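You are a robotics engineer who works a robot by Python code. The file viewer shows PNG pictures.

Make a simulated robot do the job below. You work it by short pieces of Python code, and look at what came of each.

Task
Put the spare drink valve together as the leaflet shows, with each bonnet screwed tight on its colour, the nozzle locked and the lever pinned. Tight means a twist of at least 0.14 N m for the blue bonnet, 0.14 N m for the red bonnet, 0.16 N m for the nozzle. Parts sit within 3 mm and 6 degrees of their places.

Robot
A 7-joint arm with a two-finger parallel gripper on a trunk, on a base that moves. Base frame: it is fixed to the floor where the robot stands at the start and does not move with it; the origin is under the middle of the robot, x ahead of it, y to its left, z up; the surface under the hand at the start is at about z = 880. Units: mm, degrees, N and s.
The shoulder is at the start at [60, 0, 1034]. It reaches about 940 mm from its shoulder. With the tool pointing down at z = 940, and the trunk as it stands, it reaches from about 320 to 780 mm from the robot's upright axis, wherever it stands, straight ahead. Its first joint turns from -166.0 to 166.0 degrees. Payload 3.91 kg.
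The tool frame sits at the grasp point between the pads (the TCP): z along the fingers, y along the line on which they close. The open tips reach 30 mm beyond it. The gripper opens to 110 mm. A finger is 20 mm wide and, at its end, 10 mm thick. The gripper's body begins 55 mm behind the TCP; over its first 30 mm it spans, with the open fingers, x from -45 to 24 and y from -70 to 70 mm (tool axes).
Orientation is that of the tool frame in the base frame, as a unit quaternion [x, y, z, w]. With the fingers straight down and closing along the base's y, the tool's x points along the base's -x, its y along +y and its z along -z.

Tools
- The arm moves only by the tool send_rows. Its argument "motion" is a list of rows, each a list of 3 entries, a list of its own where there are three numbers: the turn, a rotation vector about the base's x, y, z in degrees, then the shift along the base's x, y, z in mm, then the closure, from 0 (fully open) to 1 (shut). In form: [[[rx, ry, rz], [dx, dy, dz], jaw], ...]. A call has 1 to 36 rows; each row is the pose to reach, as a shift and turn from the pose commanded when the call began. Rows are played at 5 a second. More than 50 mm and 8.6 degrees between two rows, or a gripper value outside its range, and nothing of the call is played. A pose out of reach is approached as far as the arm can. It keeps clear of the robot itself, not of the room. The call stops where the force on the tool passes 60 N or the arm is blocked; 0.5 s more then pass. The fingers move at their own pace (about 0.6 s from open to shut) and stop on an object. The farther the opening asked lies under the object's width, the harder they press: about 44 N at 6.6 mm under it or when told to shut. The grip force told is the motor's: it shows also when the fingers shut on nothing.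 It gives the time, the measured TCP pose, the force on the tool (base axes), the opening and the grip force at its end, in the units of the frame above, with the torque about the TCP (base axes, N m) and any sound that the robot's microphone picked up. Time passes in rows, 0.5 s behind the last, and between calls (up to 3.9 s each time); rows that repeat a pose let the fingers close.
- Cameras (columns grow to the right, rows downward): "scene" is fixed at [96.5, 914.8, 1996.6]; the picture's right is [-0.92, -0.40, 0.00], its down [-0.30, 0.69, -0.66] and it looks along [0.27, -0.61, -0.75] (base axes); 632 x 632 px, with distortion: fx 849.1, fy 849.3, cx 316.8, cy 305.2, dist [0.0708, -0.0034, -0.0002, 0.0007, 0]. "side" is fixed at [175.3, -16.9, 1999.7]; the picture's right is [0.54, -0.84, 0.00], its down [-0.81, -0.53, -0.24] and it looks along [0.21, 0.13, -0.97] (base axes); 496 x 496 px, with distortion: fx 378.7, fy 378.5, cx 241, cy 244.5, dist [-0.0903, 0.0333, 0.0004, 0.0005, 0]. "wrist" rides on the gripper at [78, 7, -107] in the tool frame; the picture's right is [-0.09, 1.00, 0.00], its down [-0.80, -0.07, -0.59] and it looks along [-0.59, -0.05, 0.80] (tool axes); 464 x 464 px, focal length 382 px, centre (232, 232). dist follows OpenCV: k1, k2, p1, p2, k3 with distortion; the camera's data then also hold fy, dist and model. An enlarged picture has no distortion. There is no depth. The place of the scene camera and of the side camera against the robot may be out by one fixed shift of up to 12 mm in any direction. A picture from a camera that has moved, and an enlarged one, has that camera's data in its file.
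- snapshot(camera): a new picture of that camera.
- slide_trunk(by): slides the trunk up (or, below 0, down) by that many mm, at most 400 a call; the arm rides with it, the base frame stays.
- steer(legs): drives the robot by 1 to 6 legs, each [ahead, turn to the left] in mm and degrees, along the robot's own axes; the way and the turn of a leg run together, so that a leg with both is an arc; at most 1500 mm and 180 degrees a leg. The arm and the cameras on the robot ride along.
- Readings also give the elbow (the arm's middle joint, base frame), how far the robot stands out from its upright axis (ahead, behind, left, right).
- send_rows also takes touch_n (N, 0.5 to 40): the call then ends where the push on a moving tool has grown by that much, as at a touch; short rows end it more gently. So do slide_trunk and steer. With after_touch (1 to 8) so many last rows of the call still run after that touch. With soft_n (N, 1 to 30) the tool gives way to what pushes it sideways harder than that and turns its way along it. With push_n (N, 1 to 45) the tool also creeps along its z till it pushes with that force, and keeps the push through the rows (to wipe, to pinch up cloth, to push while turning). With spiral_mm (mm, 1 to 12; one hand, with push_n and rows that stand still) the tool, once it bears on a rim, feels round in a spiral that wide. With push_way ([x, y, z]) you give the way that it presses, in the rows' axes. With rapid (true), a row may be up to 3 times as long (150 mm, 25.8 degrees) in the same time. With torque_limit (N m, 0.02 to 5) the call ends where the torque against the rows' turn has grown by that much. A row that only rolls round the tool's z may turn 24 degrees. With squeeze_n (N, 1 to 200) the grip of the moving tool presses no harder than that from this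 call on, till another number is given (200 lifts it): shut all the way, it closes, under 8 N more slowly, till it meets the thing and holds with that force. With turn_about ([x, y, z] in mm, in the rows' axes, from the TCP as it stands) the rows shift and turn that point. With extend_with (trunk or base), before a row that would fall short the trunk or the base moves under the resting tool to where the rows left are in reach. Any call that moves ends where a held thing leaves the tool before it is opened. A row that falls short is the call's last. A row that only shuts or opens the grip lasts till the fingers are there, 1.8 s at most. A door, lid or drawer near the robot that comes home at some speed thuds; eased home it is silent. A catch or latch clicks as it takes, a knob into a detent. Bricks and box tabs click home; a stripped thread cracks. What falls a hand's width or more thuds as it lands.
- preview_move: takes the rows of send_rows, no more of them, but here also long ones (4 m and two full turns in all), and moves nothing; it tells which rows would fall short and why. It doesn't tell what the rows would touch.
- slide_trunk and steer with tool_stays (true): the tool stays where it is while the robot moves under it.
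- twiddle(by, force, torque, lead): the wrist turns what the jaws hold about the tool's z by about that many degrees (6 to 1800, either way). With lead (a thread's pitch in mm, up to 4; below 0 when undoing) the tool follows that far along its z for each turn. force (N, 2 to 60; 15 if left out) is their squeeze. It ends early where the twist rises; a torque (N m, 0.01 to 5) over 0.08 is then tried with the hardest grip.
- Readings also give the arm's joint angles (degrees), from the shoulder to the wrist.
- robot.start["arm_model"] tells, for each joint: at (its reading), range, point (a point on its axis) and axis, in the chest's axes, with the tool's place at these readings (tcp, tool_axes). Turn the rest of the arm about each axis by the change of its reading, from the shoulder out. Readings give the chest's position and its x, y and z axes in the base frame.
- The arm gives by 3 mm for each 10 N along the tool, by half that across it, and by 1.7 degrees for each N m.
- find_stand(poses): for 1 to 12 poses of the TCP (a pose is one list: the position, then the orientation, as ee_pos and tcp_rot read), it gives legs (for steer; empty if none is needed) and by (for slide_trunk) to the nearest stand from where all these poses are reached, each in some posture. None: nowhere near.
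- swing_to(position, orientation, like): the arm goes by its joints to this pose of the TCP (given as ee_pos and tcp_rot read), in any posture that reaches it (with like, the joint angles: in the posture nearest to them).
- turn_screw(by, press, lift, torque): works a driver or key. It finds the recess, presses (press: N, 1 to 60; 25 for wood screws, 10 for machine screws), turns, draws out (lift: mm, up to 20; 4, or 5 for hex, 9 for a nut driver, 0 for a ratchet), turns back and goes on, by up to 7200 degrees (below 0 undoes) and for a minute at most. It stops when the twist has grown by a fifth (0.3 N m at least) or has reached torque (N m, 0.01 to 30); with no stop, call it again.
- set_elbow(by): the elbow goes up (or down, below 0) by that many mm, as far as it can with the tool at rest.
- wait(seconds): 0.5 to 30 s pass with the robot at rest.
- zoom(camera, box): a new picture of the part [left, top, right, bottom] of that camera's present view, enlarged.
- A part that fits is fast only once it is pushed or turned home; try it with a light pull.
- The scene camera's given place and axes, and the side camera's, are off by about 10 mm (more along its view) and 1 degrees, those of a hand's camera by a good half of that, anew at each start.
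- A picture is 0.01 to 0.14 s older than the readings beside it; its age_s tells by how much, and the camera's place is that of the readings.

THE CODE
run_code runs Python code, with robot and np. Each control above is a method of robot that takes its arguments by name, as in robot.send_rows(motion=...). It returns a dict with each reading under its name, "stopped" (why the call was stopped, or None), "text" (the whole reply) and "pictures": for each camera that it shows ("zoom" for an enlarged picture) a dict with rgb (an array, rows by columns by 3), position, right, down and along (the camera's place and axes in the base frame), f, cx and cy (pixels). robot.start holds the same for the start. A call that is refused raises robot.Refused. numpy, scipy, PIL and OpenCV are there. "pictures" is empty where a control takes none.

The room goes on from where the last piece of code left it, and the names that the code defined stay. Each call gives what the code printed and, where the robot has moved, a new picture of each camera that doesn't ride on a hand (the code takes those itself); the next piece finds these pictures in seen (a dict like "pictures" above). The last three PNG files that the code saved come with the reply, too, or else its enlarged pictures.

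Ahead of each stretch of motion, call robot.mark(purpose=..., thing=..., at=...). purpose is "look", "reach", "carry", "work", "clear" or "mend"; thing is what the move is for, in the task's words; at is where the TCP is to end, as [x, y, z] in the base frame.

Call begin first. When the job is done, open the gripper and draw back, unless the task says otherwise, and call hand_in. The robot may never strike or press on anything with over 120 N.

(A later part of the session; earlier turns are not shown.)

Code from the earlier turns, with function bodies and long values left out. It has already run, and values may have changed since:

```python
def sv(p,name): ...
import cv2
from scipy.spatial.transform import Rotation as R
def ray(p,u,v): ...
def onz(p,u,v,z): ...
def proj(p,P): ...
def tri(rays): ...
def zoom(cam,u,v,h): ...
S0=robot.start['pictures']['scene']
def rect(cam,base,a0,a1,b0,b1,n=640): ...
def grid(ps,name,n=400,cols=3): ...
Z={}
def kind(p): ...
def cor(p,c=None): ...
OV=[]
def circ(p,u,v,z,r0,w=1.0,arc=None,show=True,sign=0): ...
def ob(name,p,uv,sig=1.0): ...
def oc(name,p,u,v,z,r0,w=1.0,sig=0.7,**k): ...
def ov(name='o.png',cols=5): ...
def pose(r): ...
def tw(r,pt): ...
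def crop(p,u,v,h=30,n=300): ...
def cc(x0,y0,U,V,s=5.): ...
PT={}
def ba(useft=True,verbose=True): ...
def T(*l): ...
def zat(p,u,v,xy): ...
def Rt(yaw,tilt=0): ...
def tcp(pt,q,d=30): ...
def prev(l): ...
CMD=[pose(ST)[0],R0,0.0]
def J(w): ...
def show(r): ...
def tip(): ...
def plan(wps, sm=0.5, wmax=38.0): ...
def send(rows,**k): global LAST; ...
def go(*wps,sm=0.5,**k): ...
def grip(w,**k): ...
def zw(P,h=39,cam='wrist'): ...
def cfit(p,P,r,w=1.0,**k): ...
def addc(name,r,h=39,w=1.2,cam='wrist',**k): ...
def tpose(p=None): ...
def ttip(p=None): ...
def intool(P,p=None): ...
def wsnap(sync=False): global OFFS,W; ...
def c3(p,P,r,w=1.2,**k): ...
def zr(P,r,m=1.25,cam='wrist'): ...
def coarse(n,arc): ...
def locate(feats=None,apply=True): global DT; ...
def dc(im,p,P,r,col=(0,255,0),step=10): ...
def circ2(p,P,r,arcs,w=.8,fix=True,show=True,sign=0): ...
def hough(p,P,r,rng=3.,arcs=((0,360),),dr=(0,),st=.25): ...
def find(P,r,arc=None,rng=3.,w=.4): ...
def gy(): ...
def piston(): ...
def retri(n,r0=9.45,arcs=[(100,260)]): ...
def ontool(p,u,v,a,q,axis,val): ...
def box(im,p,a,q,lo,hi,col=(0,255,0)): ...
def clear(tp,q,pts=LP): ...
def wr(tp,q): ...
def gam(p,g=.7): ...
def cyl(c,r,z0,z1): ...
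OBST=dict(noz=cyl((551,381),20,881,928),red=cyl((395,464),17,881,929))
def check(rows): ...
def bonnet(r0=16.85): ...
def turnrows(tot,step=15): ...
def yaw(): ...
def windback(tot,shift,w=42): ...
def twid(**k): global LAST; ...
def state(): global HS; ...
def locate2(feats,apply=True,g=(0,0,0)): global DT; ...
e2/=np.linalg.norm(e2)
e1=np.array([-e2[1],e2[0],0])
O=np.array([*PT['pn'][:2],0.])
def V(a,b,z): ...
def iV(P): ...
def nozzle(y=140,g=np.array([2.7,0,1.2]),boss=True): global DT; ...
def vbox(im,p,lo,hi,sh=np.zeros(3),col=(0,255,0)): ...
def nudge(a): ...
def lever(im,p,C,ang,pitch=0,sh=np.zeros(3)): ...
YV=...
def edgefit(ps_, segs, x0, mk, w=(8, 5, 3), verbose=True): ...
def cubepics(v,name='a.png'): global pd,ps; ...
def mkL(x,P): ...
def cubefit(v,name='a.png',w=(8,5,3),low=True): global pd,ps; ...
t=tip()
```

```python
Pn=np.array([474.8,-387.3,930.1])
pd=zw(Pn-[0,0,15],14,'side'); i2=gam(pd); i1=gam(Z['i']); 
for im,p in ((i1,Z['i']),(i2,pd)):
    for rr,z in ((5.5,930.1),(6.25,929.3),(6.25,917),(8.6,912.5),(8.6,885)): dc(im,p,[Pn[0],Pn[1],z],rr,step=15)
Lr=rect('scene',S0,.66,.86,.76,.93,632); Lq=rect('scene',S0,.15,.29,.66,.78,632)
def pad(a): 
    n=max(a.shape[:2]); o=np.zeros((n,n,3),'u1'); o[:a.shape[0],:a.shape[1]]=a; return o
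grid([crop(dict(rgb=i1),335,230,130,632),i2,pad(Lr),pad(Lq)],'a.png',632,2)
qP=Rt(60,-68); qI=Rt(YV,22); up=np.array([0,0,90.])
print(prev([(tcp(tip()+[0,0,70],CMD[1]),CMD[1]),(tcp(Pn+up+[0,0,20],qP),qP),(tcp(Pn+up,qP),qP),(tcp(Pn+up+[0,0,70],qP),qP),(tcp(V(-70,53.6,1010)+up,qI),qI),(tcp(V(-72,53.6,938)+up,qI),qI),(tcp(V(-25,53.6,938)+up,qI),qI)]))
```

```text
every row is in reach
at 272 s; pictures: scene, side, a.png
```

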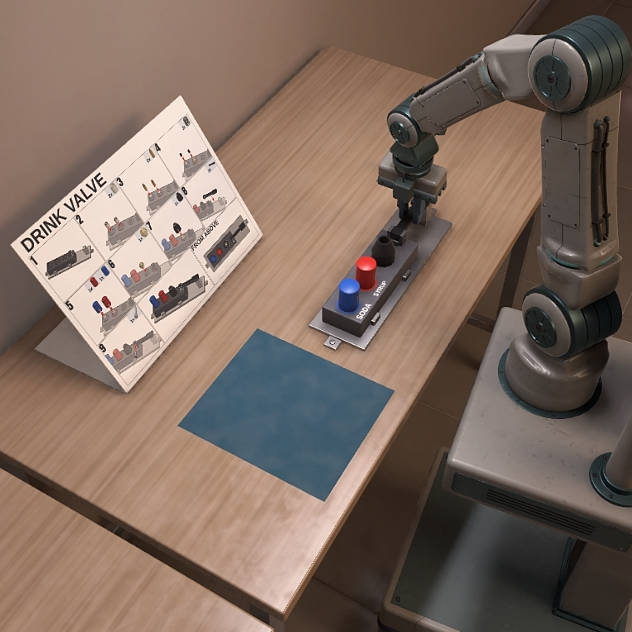

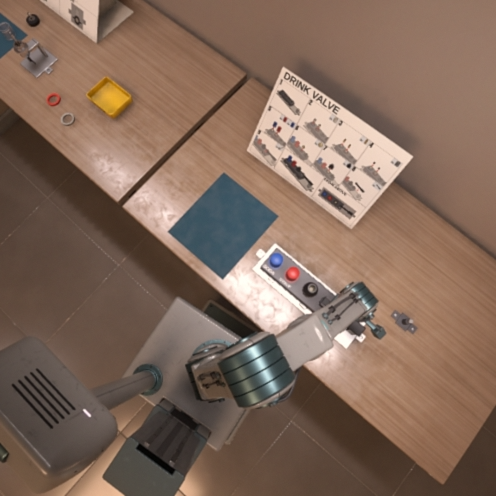

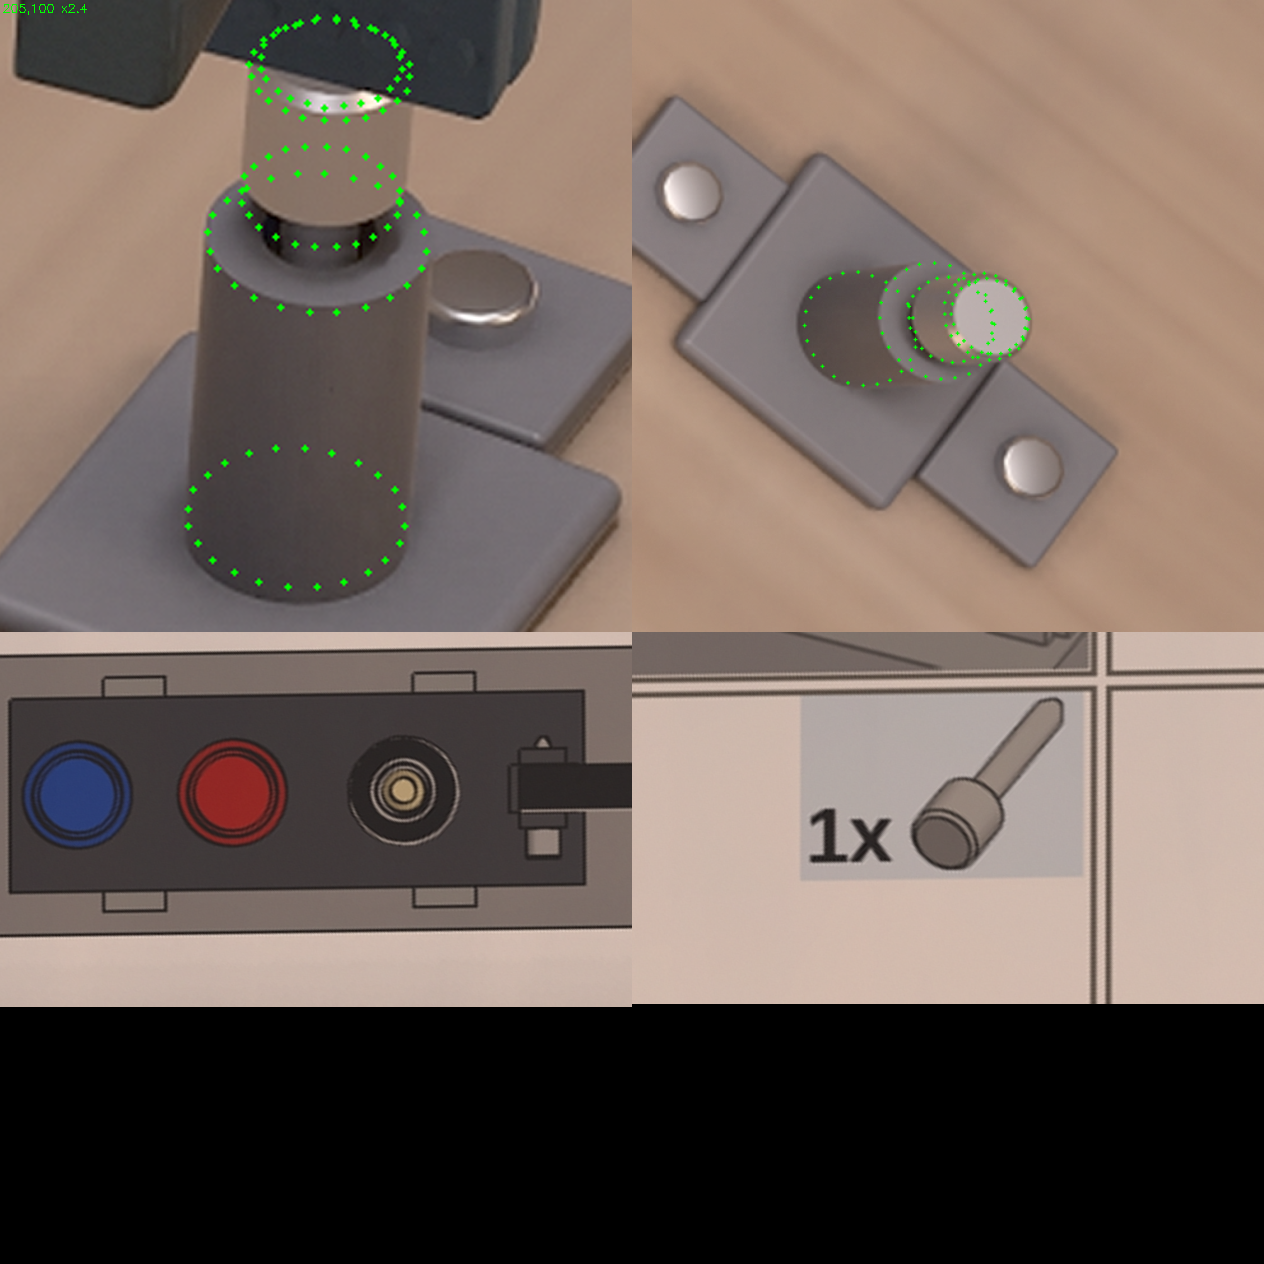

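```python
Pn=np.array([474.7,-387.4,930.8]); hd=np.array([np.cos(np.radians(240)),np.sin(np.radians(240)),0]); GP=Pn+6*hd+[0,0,-.2]
wsnap(); CMD[0]=tcp(ttip()+[2,0.5,1.7],CMD[1]); t=tip()
hv=GP-qP.apply([0,0,20])
OBST['noz']=cyl(PT['pn'],21,930,976)
wp=(([t[0],t[1],985],None,36,110),(hv+up,qP,36,200))
rows=plan(wp); m=check(rows); tx=robot.preview_move(motion=rows)['text']; print(tx)
if m>15 and tx.startswith('every'):
    robot.mark(purpose='clear',thing='lever',at=list(CMD[0]))
    grip(36)
    robot.mark(purpose='reach',thing='pin',at=list(tcp(GP,qP)))
    r=go(*wp)
    r=robot.slide_trunk(by=-90); LAST=r; CMD[0]=CMD[0]-up; show(r)
    wsnap(); sv(W,'w.png'); P=find(Pn,5.47,rng=5); print(intool(P)); ov()
    x=cubefit([0.2,53.6,944.6,0],w=(5,3),low=False)
```

```text
cam tip [ 373.91 -209.23  938.81] minus cmd [-0.22  2.63  1.26] drot [0.21 0.12 0.17]
rows 14 {'leaf': (93, 13), 'noz': (62, 0)} wrist 395 569
every row is in reach
t 272.7 tip [ 373.8 -210.8  938.1] cmdtip [ 375.9 -208.7  940.5] drot [0.39 0.1  0.07] F [0.2, -0.3, 0.0] T [-0.02, 0.0, 0.02] w 36.0 g 0.1 stop None
mean force: [0.08, 0.7, -0.16] | joint angles: [37.0, 9.9, 7.3, 127.3, -11.2, 41.1, -104.0] | joints allow a turn about the tool's z of: [350.0, -70.0] | trunk travel left (down, up): [-479.0, 131.0]
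t 276.0 tip [ 477.9 -377.7 1026.3] cmdtip [ 481.  -376.5 1028.1] drot [ 0.13  0.33 -0.11] F [-0.4, -0.4, 0.3] T [-0.02, 0.01, 0.01] w 36.0 g 0.1 stop None
joint angles: [15.2, 38.9, -6.7, 90.7, -63.5, 81.0, -51.4] | joints allow a turn about the tool's z of: [310.0, -120.0] | trunk travel left (down, up): [-479.0, 131.0]
t 277.6 tip [ 477.4 -378.2  936.4] cmdtip [ 481.  -376.5  938.1] drot [ 0.13  0.33 -0.11] F [-0.3, 0.1, 0.5] T [-0.01, -0.02, -0.02] w 36.0 g 0.0 stop None
joint angles: [15.8, 38.7, -5.7, 90.8, -63.9, 81.4, -51.3] | trunk travel left (down, up): [-389.0, 221.0]
cam tip [ 479.44 -378.48  935.99] minus cmd [-1.53 -1.94 -2.1 ] drot [ 0.    0.32 -0.15]
find: at z [ 475.34 -382.58  930.8 ] r 5.930 e 0.008 by radius [ 478.87 -375.49  940.34] rel tip [-0.57  2.99  4.35]
[ 3.171  2.015 26.257]
fit [  0.321  54.064 943.542   0.145] res [ 0.5  0.4  0.2 -2.   0.2  0.6  0.6 -0.1 -0.3]
at 278 s; pictures: scene, side, w.png, o.png, a.png
```

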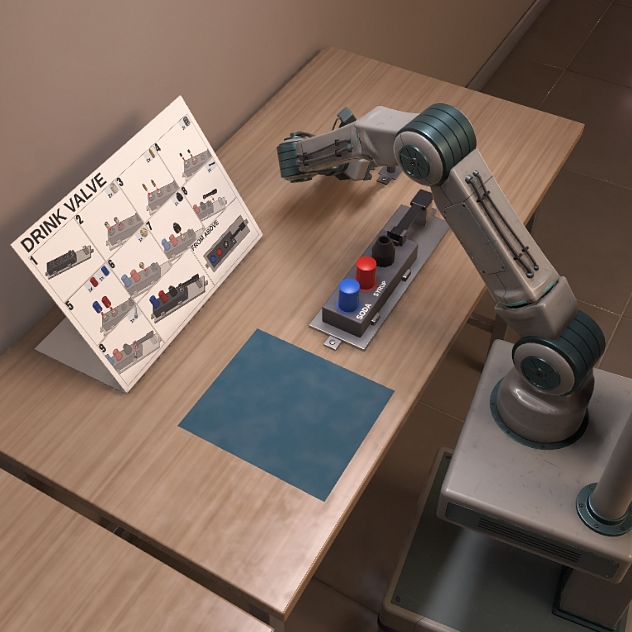

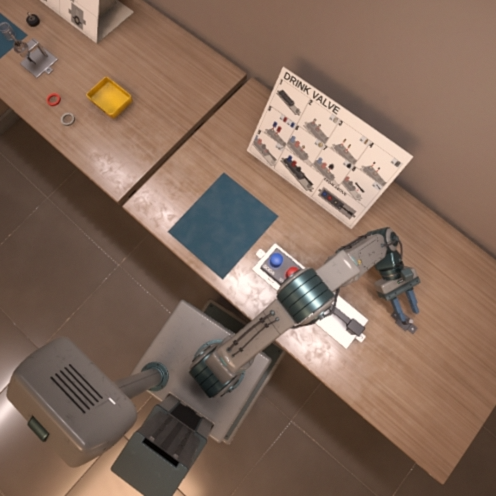

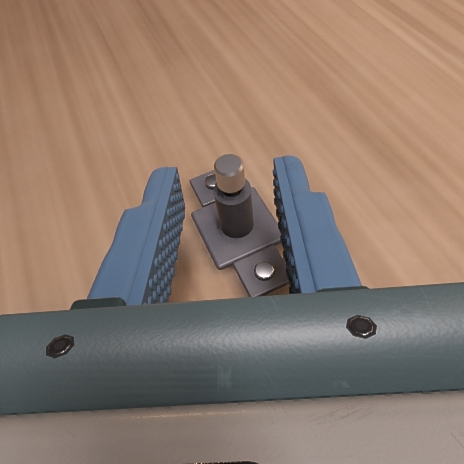

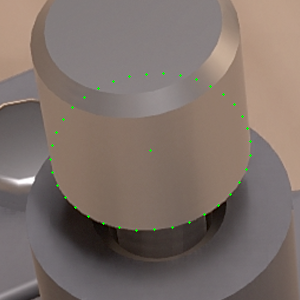

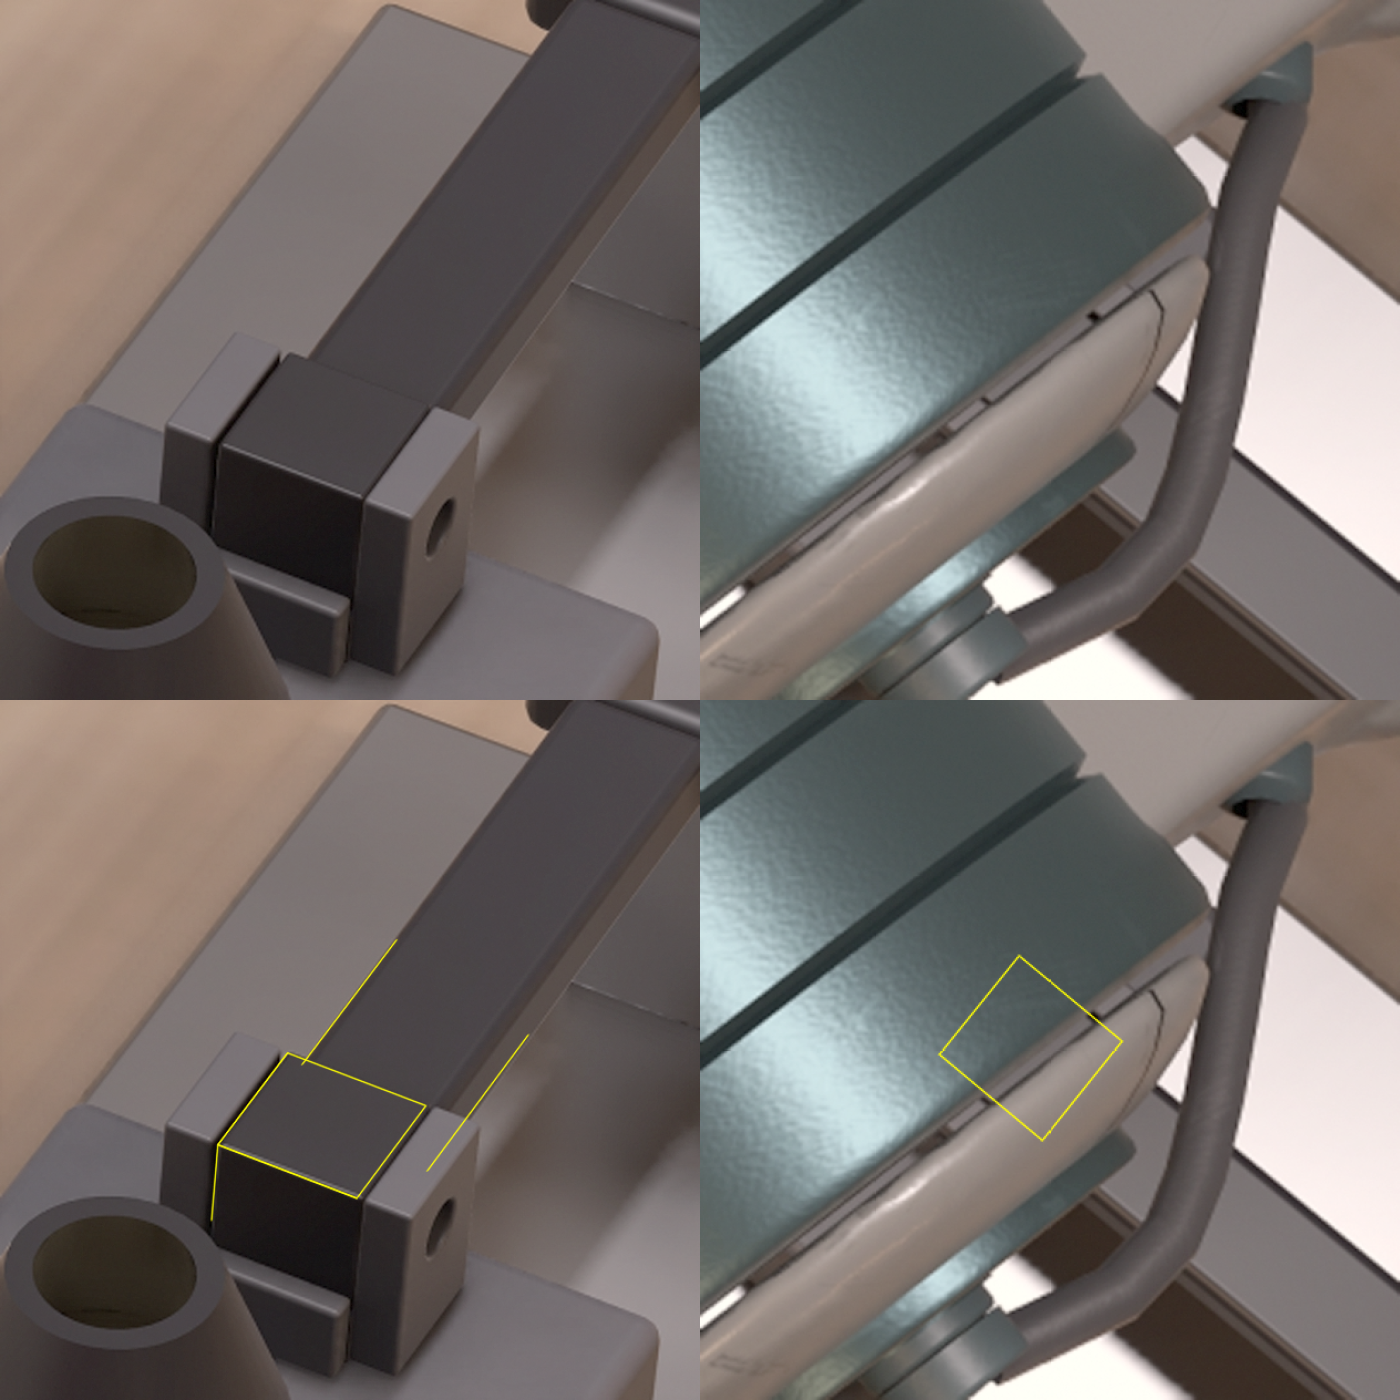

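```python
pw=zoom('wrist',232,180,39); uv0=proj(cor(pw),onz(cor(W),229,162,929)); uv,c,rr,e=circ(pw,*uv0,929,5.4,.6); print(c,rr,e)
p2=zoom('wrist',265,262,39); uv1=proj(cor(p2),onz(cor(W),265,270,885)); uvb,cb,rb_,eb=circ(p2,*uv1,885,4.2,.6); print(cb,rb_,eb)
o,d1=ray(cor(pw),*uv); o,d2=ray(cor(p2),*uvb); DT,e=tri([(Pn-o,d1),(PT['h1']-o,d2)]); print(DT,e,'by radius',Pn-(o+(c-o)*5.45/rr))
pd=zw(Pn,16,'side'); im=gam(pd); a,q=tpose(); box(im,pd,a+DT,q,(-10,18.35,10),(10,28,30)); box(im,pd,a+DT,q,(-10,-28,10),(10,-17.65,30))
i1=gam(pw)
for rr,z in ((5.45,930.8),(6.3,929.9),(6.3,919.3),(8.6,913.2)): dc(i1,pw,np.array([Pn[0],Pn[1],z])-DT,rr)
grid([i1,im],'a.png',700,2); ov()
```

```text
[ 470.228 -392.99   929.   ] 5.543729309997954 0.011426635906171434
[ 474.625 -360.179  885.   ] 4.201639016461404 0.037824715671774235
[3.796 4.474 0.406] [0.11, 0.11] by radius [ 3.617  3.867 -0.311]
at 278 s; pictures: a.png, o.png
```

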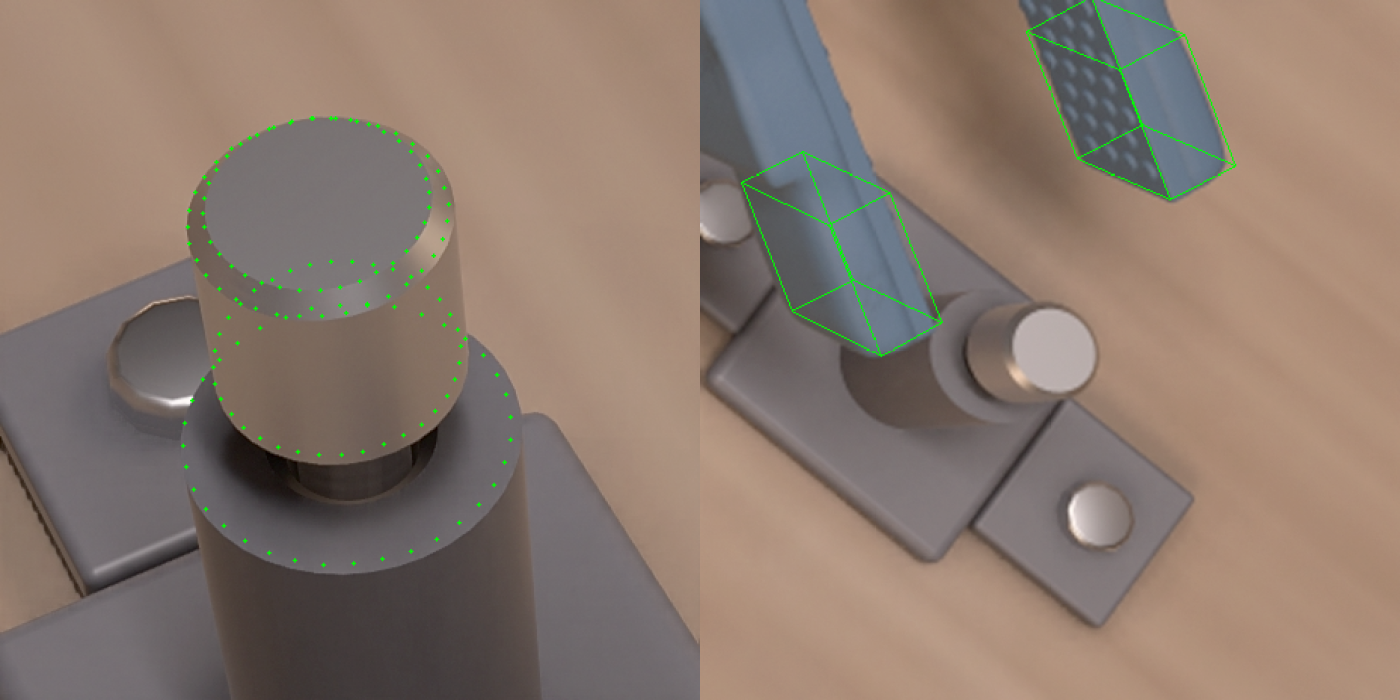

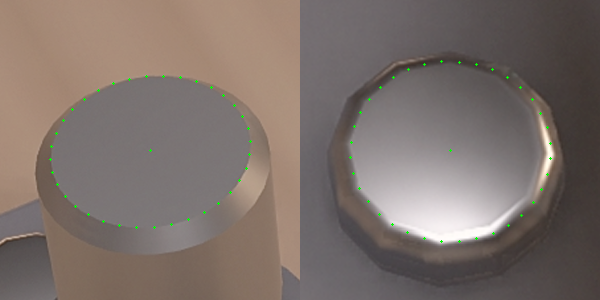

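```python
GP[2]=929.9
t=tip()+(GP-gy()-(ttip()+DT)); print(t-tip())
r=go((t,None,None,35),sm=.3)
r=grip(0,squeeze_n=200)
wsnap(); s0=ttip()-6*hd+gy()+[0,0,.9]
pw=zw(s0-[0,0,8]); c,_=hough(pw,s0,5.47,1.5); uv,c,rr,e=cfit(pw,c,5.47,.3); o=cor(W)['position']; P=o+(c-o)*5.48/rr; HS=intool(P); AX=tpose()[1].inv().apply([0,0,-1.]); print(rr,P-ttip(),HS,AX)
i1=gam(pw)
for rr,z in ((5.48,0),(6.3,-.9),(6.3,-12.3)): dc(i1,pw,P+[0,0,z],rr)
grid([i1,gam(zw(Pn,16,'side'))],'a.png',700,2); OV.clear()
```

```text
[-11.231 -18.767  -6.499]
t 279.1 tip [ 466.6 -398.2  929.8] cmdtip [ 469.7 -395.3  931.6] drot [ 0.13  0.33 -0.11] F [1.2, 0.1, -0.5] T [-0.04, 0.01, 0.03] w 36.0 g 0.1 stop None
joint angles: [17.5, 38.9, -6.6, 91.8, -65.0, 78.9, -51.0] | joints allow a turn about the tool's z of: [310.0, -120.0] | trunk travel left (down, up): [-389.0, 221.0]
t 279.6 tip [ 466.6 -398.2  929.8] cmdtip [ 469.7 -395.3  931.6] drot [ 0.13  0.33 -0.11] F [0.2, 0.1, 0.4] T [-0.02, -0.01, -0.03] w 11.4 g 43.9 stop None
mean force: [0.2, -0.23, -0.1] | joint angles: [17.5, 38.9, -6.6, 91.8, -65.0, 78.9, -51.0] | joints allow a turn about the tool's z of: [310.0, -120.0] | trunk travel left (down, up): [-389.0, 221.0]
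cam tip [ 467.25 -396.49  928.26] minus cmd [-2.49 -1.18 -3.33] drot [ 0.01  0.3  -0.11]
5.520930053807578 [3.146 5.972 1.767] [-0.873  0.282 23.083] [-0.928 -0.005  0.372]
at 280 s; pictures: scene, side, a.png
```

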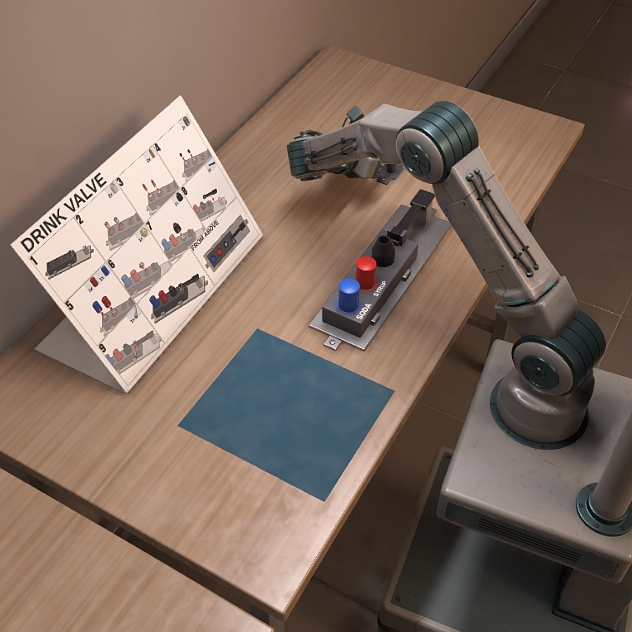

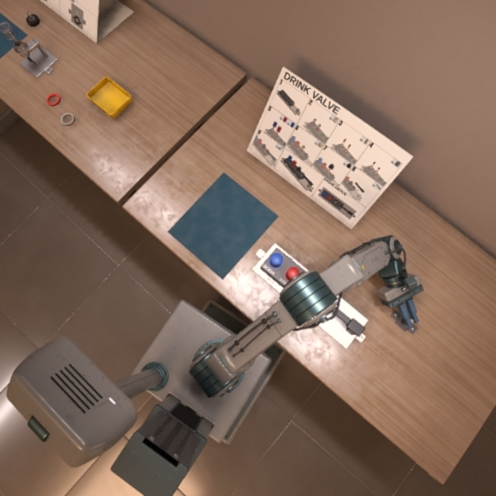

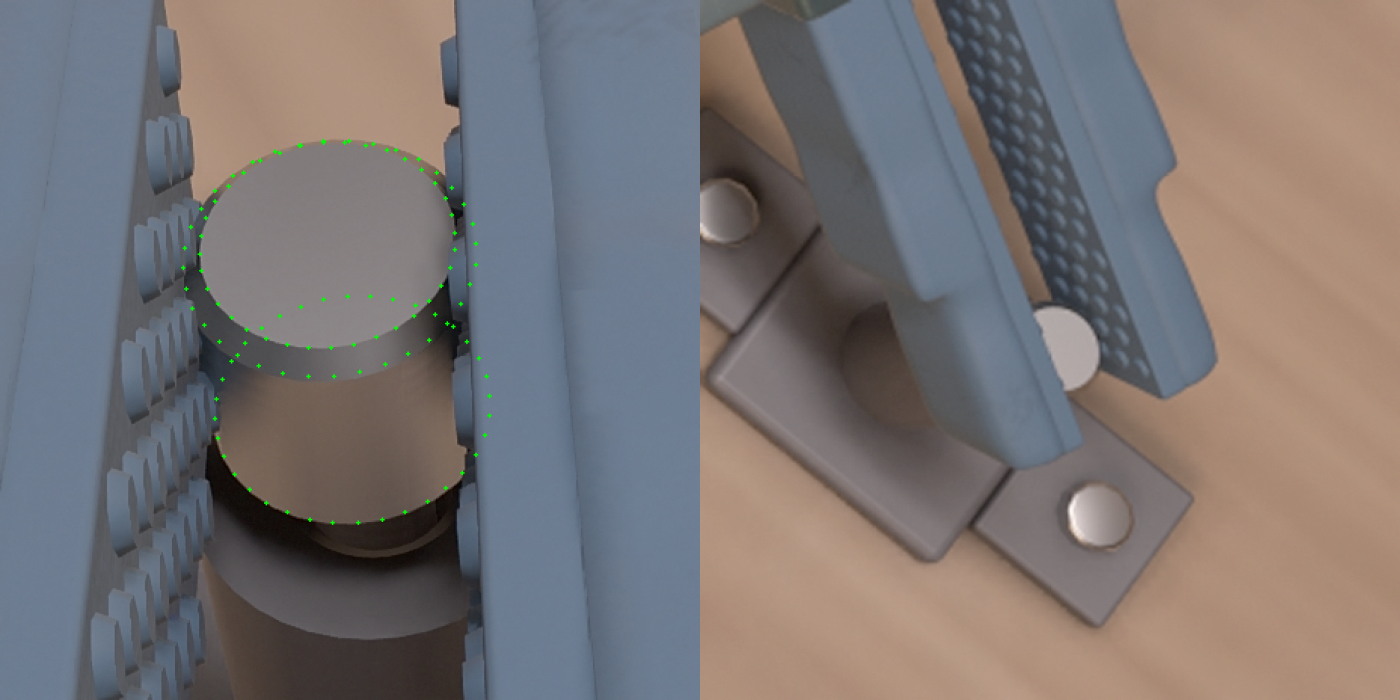

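```python
from scipy.spatial.transform import Slerp
AX=np.array([-np.sin(np.radians(68)),0,np.cos(np.radians(68))]); HS=np.array([-1.2,.3,23.5]); PL=47.6
H=V(-15.4,53.65,944.5); b=V(-25,53.65,945)-qI.apply(HS+PL*AX-[0,0,30]); t=tip(); sl=Slerp([0,1],R.concatenate([CMD[1],qI]))
wp=((t+[0,0,40],None,None,45),(t+[0,0,68],None,None,90),([400,-290,1020],sl(.5),None,200),([b[0]-3,b[1],1000],qI,None,200),(b,None,None,70))
rows=plan(wp); m=check(rows); tx=robot.preview_move(motion=rows)['text']; print(tx, iV(b))
print([iV(CMD[0]+d+(R.from_rotvec(np.radians(rv))*CMD[1]).apply(HS+PL*AX)).round().tolist() for rv,d,j in rows])
if m>15 and tx.startswith('every'):
    robot.mark(purpose='carry',thing='pin',at=list(tcp(b,qI)))
    r=send(rows)
    wsnap(); sv(W,'w.png')
    ps=zw(V(-35,53.6,945),26,'scene'); pw=zw(V(-40,53.6,945),50); grid([gam(ps),gam(pw)],'a.png',800,2)
```

```text
rows 28 {'leaf': (78, 0), 'noz': (43, 27)} wrist 246 560
every row is in reach [-71.28  53.95 938.52]
[[118.0, 277.0, 887.0], [118.0, 277.0, 892.0], [118.0, 277.0, 900.0], [118.0, 277.0, 909.0], [118.0, 277.0, 918.0], [118.0, 277.0, 930.0], [117.0, 275.0, 943.0], [114.0, 267.0, 953.0], [108.0, 254.0, 959.0], [102.0, 239.0, 964.0], [95.0, 224.0, 969.0], [88.0, 210.0, 974.0], [81.0, 196.0, 980.0], [74.0, 183.0, 987.0], [65.0, 168.0, 991.0], [54.0, 152.0, 995.0], [43.0, 135.0, 996.0], [30.0, 119.0, 998.0], [17.0, 103.0, 1000.0], [4.0, 87.0, 1002.0], [-11.0, 72.0, 1004.0], [-21.0, 60.0, 1002.0], [-27.0, 55.0, 994.0], [-27.0, 54.0, 982.0], [-26.0, 54.0, 968.0], [-26.0, 54.0, 956.0], [-25.0, 54.0, 948.0], [-25.0, 54.0, 945.0]]
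t 285.7 tip [ 310.6 -146.   934.2] cmdtip [ 313.9 -143.9  938.5] drot [0.19 0.49 0.02] F [-1.0, 0.1, -1.0] T [0.03, 0.01, 0.01] w 11.1 g 43.8 stop None
joint angles: [24.1, -21.6, -11.7, 143.8, 9.5, 38.7, -34.8] | joints allow a turn about the tool's z of: [280.0, -100.0] | trunk travel left (down, up): [-389.0, 221.0]
cam tip [ 311.91 -146.34  934.56] minus cmd [-1.96 -2.45 -3.97] drot [0.17 0.41 0.09]
at 286 s; pictures: scene, side, w.png, a.png
```

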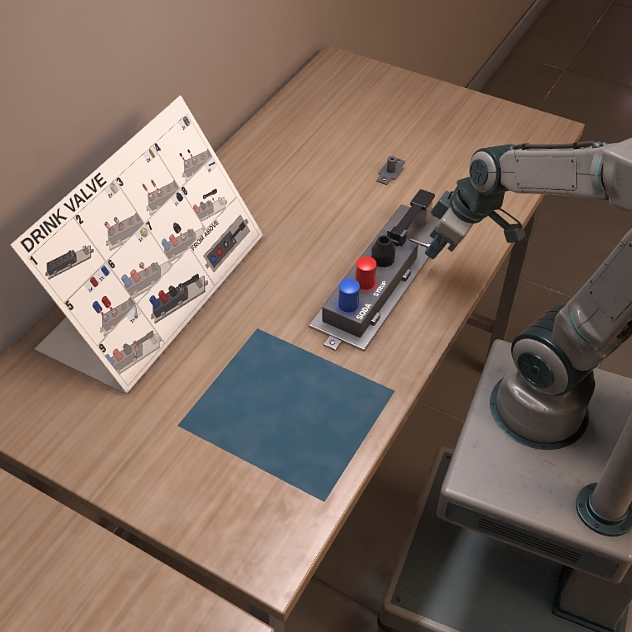

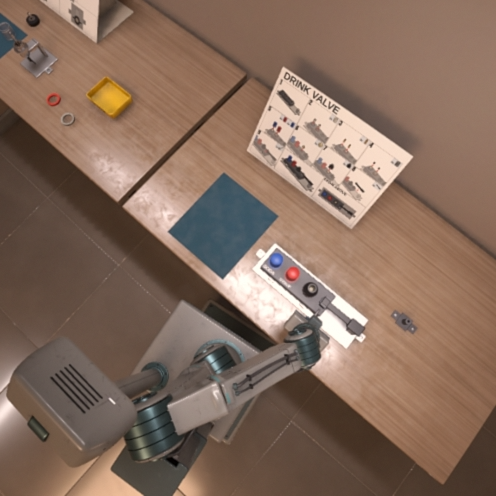

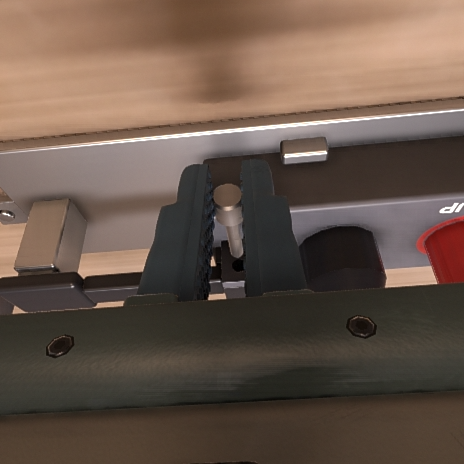

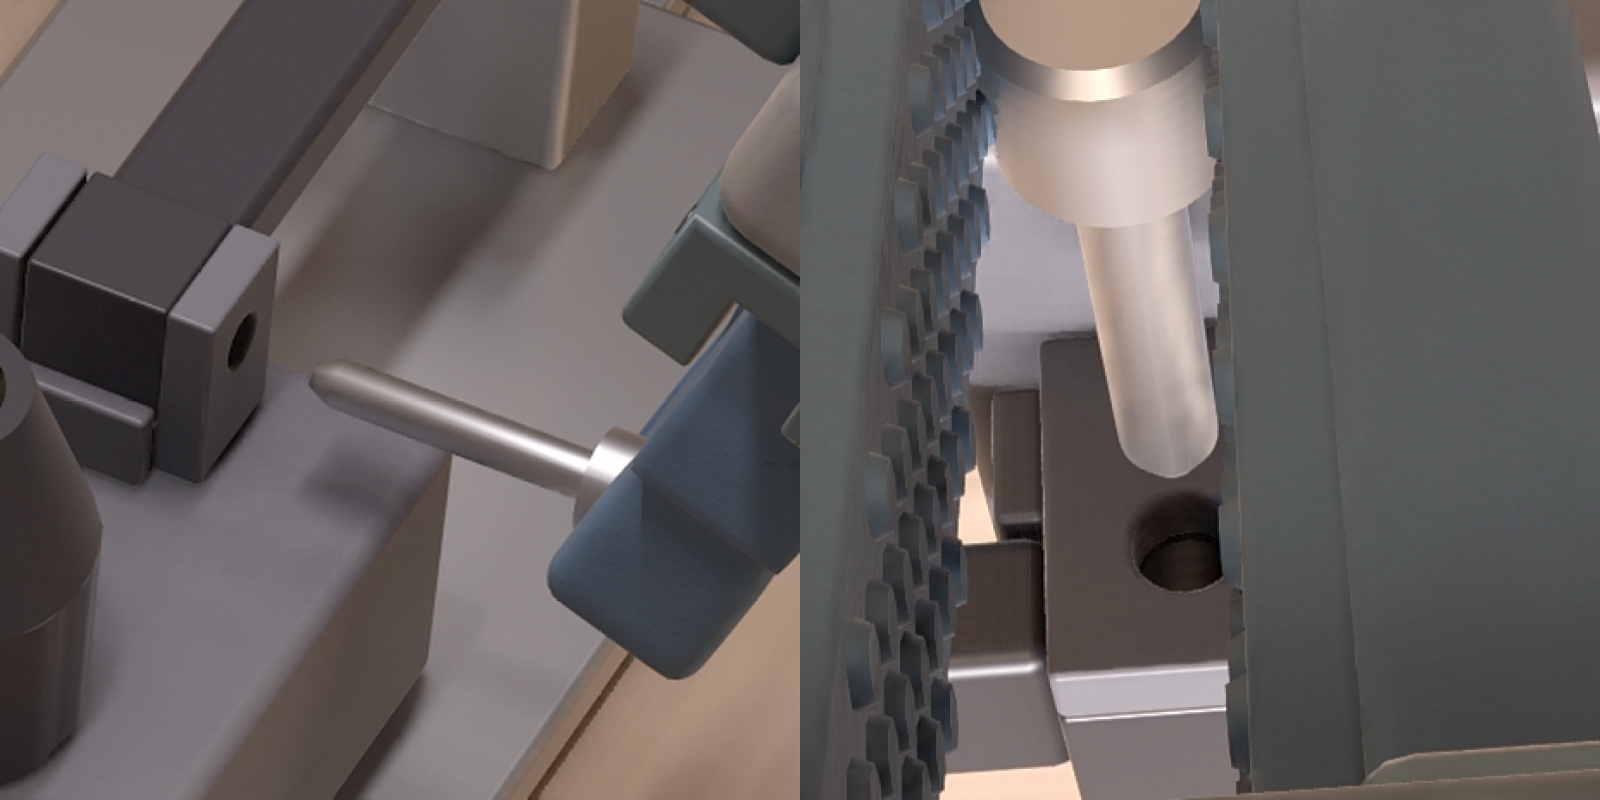

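```python
ks=632/800; kw=464/800
def ona(o,d,a): return o+d*(a-(o-O)@e1)/(d@e1)
H=ona(*ray(cor(ps),242*ks,341*ks),-15.4); print('hole',iV(H))
def pinaxis(ps,pw,s1,s2,w1,w2,hw,g=np.array([2,1.5,2.5])):
    global DT
    o,d=ray(cor(pw),(hw[0]-800)*kw,hw[1]*kw); DT=H-o-d*((H-o-g)@d); print('DT',DT)
    (oa,da),(_,db)=[ray(cor(ps),u*ks,v*ks) for u,v in (s1,s2)]; n1=np.cross(da,db)
    (ob_,da),(_,db)=[ray(cor(pw),(u-800)*kw,v*kw) for u,v in (w1,w2)]; n2=np.cross(da,db); ob_=ob_+DT
    out=[]
    for a in (-60,-27,-15.4,15.4):
        X=np.linalg.solve(np.array([n1,n2,e1]),[n1@oa,n2@ob_,a+O@e1]); print(iV(X),'off',(iV(X)-iV(H))[1:]); out.append(X)
    return out
ax_=pinaxis(ps,pw,(337,383),(583.5,474),(1133,218),(1168.5,434),(1184,542))
a,q=tpose(); print('model head',iV(a+DT+q.apply(HS)),'tip',iV(a+DT+q.apply(HS+PL*AX)), 'tip by scene',iV(onz(cor(ps),311*ks,375*ks,ax_[1][2])))
def dca(im,p,P,r,col=(0,255,0)):
    t=np.radians(np.arange(0,360,15))
    for a in proj(cor(p),np.array(P)+r*(np.outer(np.cos(t),e2)+np.outer(np.sin(t),[0,0,1]))): cv2.circle(im,tuple(np.round(a-.5).astype(int)),1,col,-1)
p1=zw(V(-30,53.6,945),16,'scene'); p2=zw(H-DT-5*e1,22); i1=gam(p1,.55); i2=gam(p2,.55)
for im,p,s in ((i1,p1,0*DT),(i2,p2,DT)): dca(im,p,H-s,3.3); dca(im,p,ax_[1]-2.5*e1-s,2.9,(255,0,0))
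grid([i1,i2],'a.png',800,2)
```

```text
hole [-15.4   53.25 944.68]
DT [2.144 2.538 2.424]
[-60.    53.37 944.33] off [ 0.12 -0.35]
[-27.    53.25 943.83] off [ 0.   -0.85]
[-15.4   53.21 943.66] off [-0.04 -1.02]
[ 15.4   53.09 943.19] off [-0.16 -1.49]
model head [-72.38  53.55 943.47] tip [-24.78  53.48 943.11] tip by scene [-24.47  52.96 943.83]
at 286 s; pictures: a.png
```

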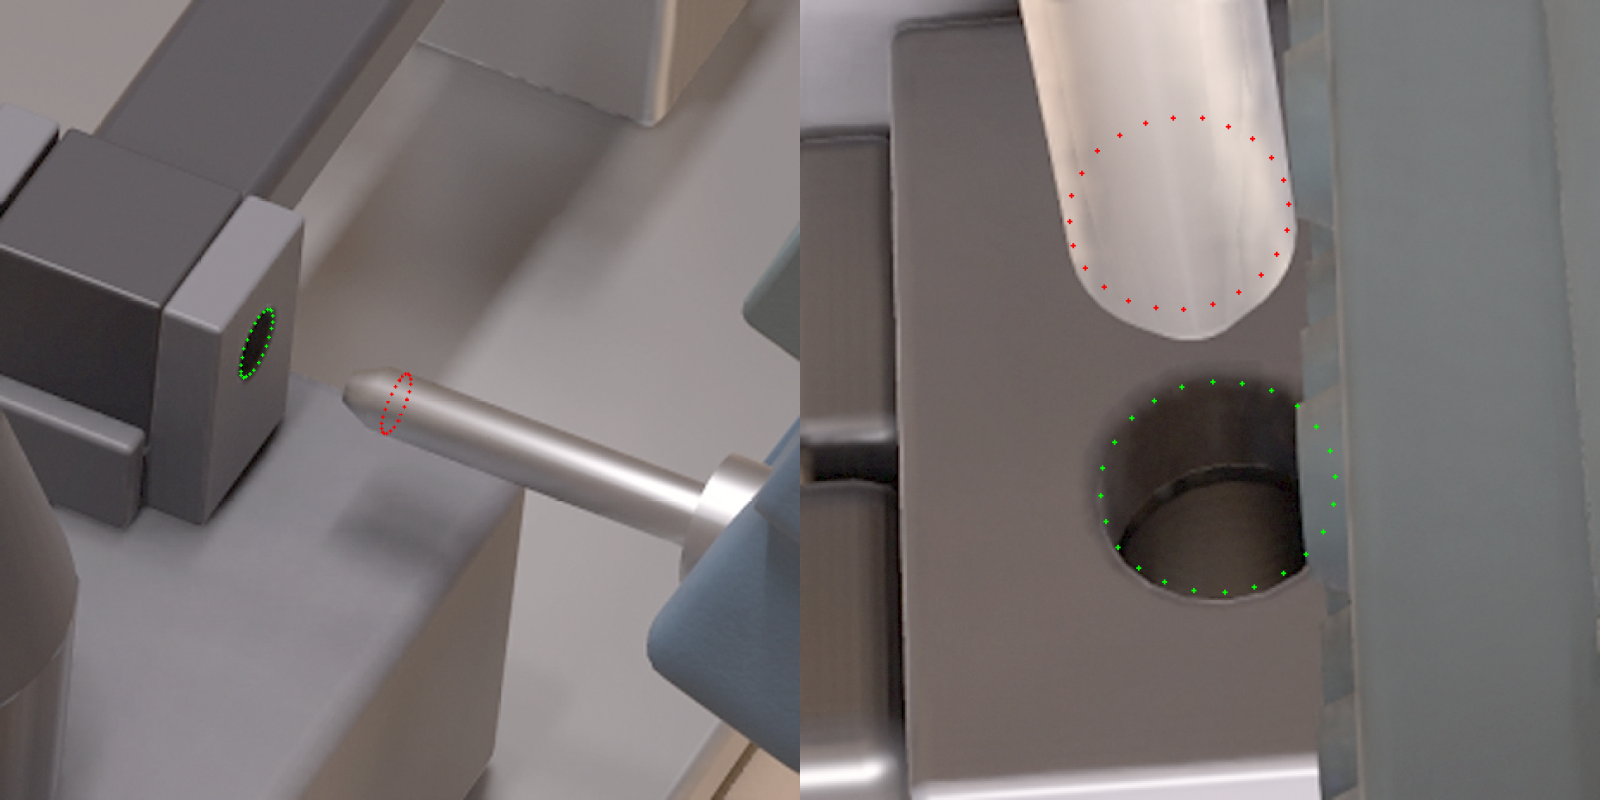

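```python
CMD[0]=tcp(ttip()+DT,CMD[1]); rel=HS+PL*AX-[0,0,30]; pt=tip()+CMD[1].apply(rel); q=Rt(YV,22.7)
t=pt+[0,0,.8]+5*e1-q.apply(rel)
robot.mark(purpose='work',thing='pin',at=list(tcp(t+39.4*e1,q)))
r=go((t,q,None,15),(t+15*e1,None,None,15),sm=.25,touch_n=10)
wsnap(); ps=zw(V(-15,53.6,945),26,'scene'); pw=zw(V(-25,53.6,945)-DT,50); grid([gam(ps),gam(pw)],'a.png',800,2)
```

```text
t 287.6 tip [ 330.7 -148.3  935.2] cmdtip [ 334.  -146.4  937.2] drot [0.07 0.03 0.11] F [0.6, 0.2, -0.9] T [0.01, 0.0, 0.0] w 11.1 g 43.8 stop None
joint angles: [22.8, -19.1, -11.5, 142.3, 11.0, 36.6, -34.7] | joints allow a turn about the tool's z of: [270.0, -160.0] | trunk travel left (down, up): [-389.0, 221.0]
cam tip [ 331.36 -148.25  935.74] minus cmd [-2.61 -1.84 -1.48] drot [0.18 0.05 0.19]
at 288 s; pictures: scene, side, a.png
```

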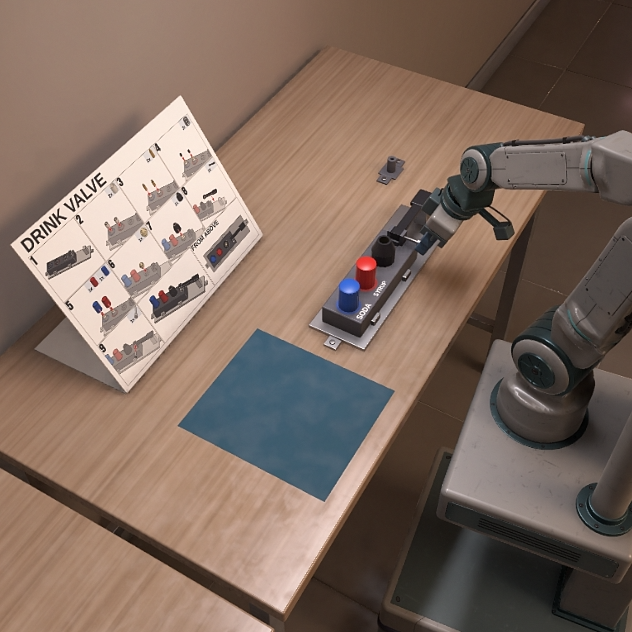

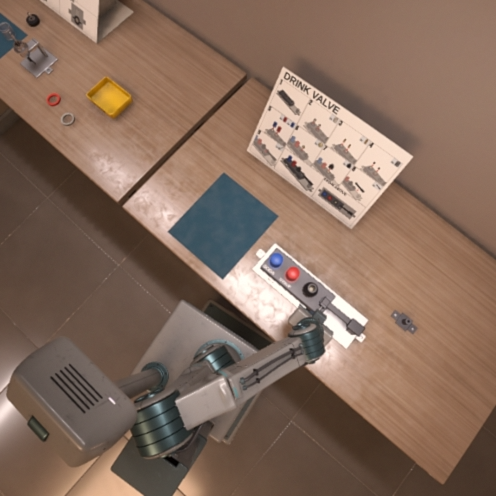

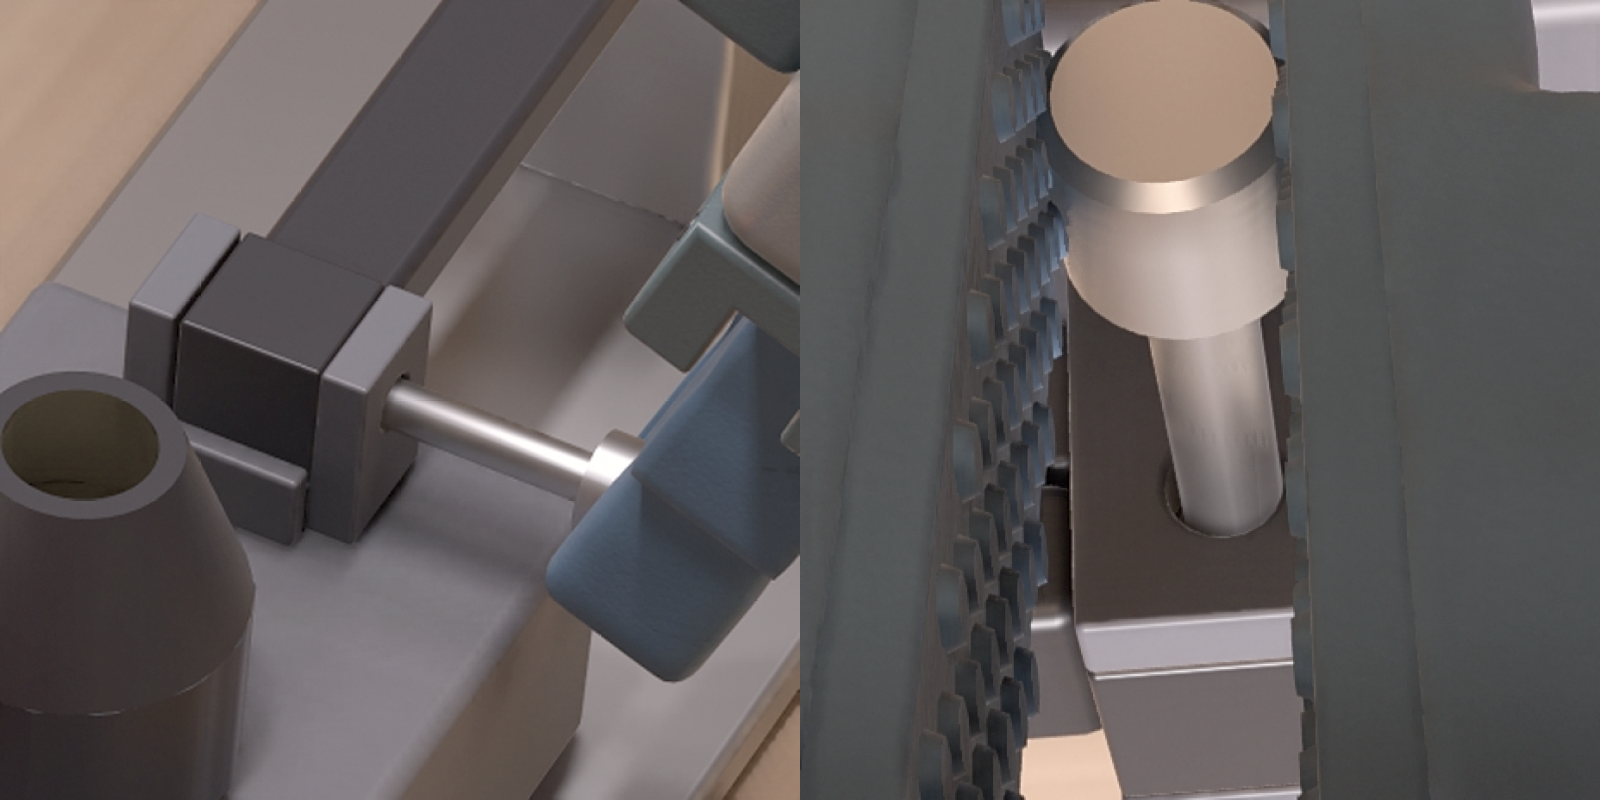

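```python
t=tip()+0.3*e2
r=go((t+20*e1,None,None,16),(t+26.8*e1,None,None,7),sm=.25,touch_n=20)
wsnap(); ps=zw(V(0,53.6,945),26,'scene'); pw=zw(V(-20,53.6,945)-DT,50); grid([gam(ps),gam(pw),gam(zw(V(0,53.6,945),14,'side'))],'a.png',640,3)
```

```text
t 290.3 tip [ 355.8 -151.8  936.5] cmdtip [ 360.5 -150.2  937.2] drot [0.07 0.03 0.11] F [-0.6, 0.5, 0.3] T [0.01, 0.03, 0.0] w 11.1 g 43.9 stop None
joint angles: [21.8, -14.9, -10.7, 139.3, 12.0, 35.4, -33.8] | joints allow a turn about the tool's z of: [260.0, -220.0] | trunk travel left (down, up): [-389.0, 221.0]
cam tip [ 357.53 -151.12  936.63] minus cmd [-2.97 -0.93 -0.59] drot [ 0.21 -0.    0.18]
at 290 s; pictures: scene, side, a.png
```

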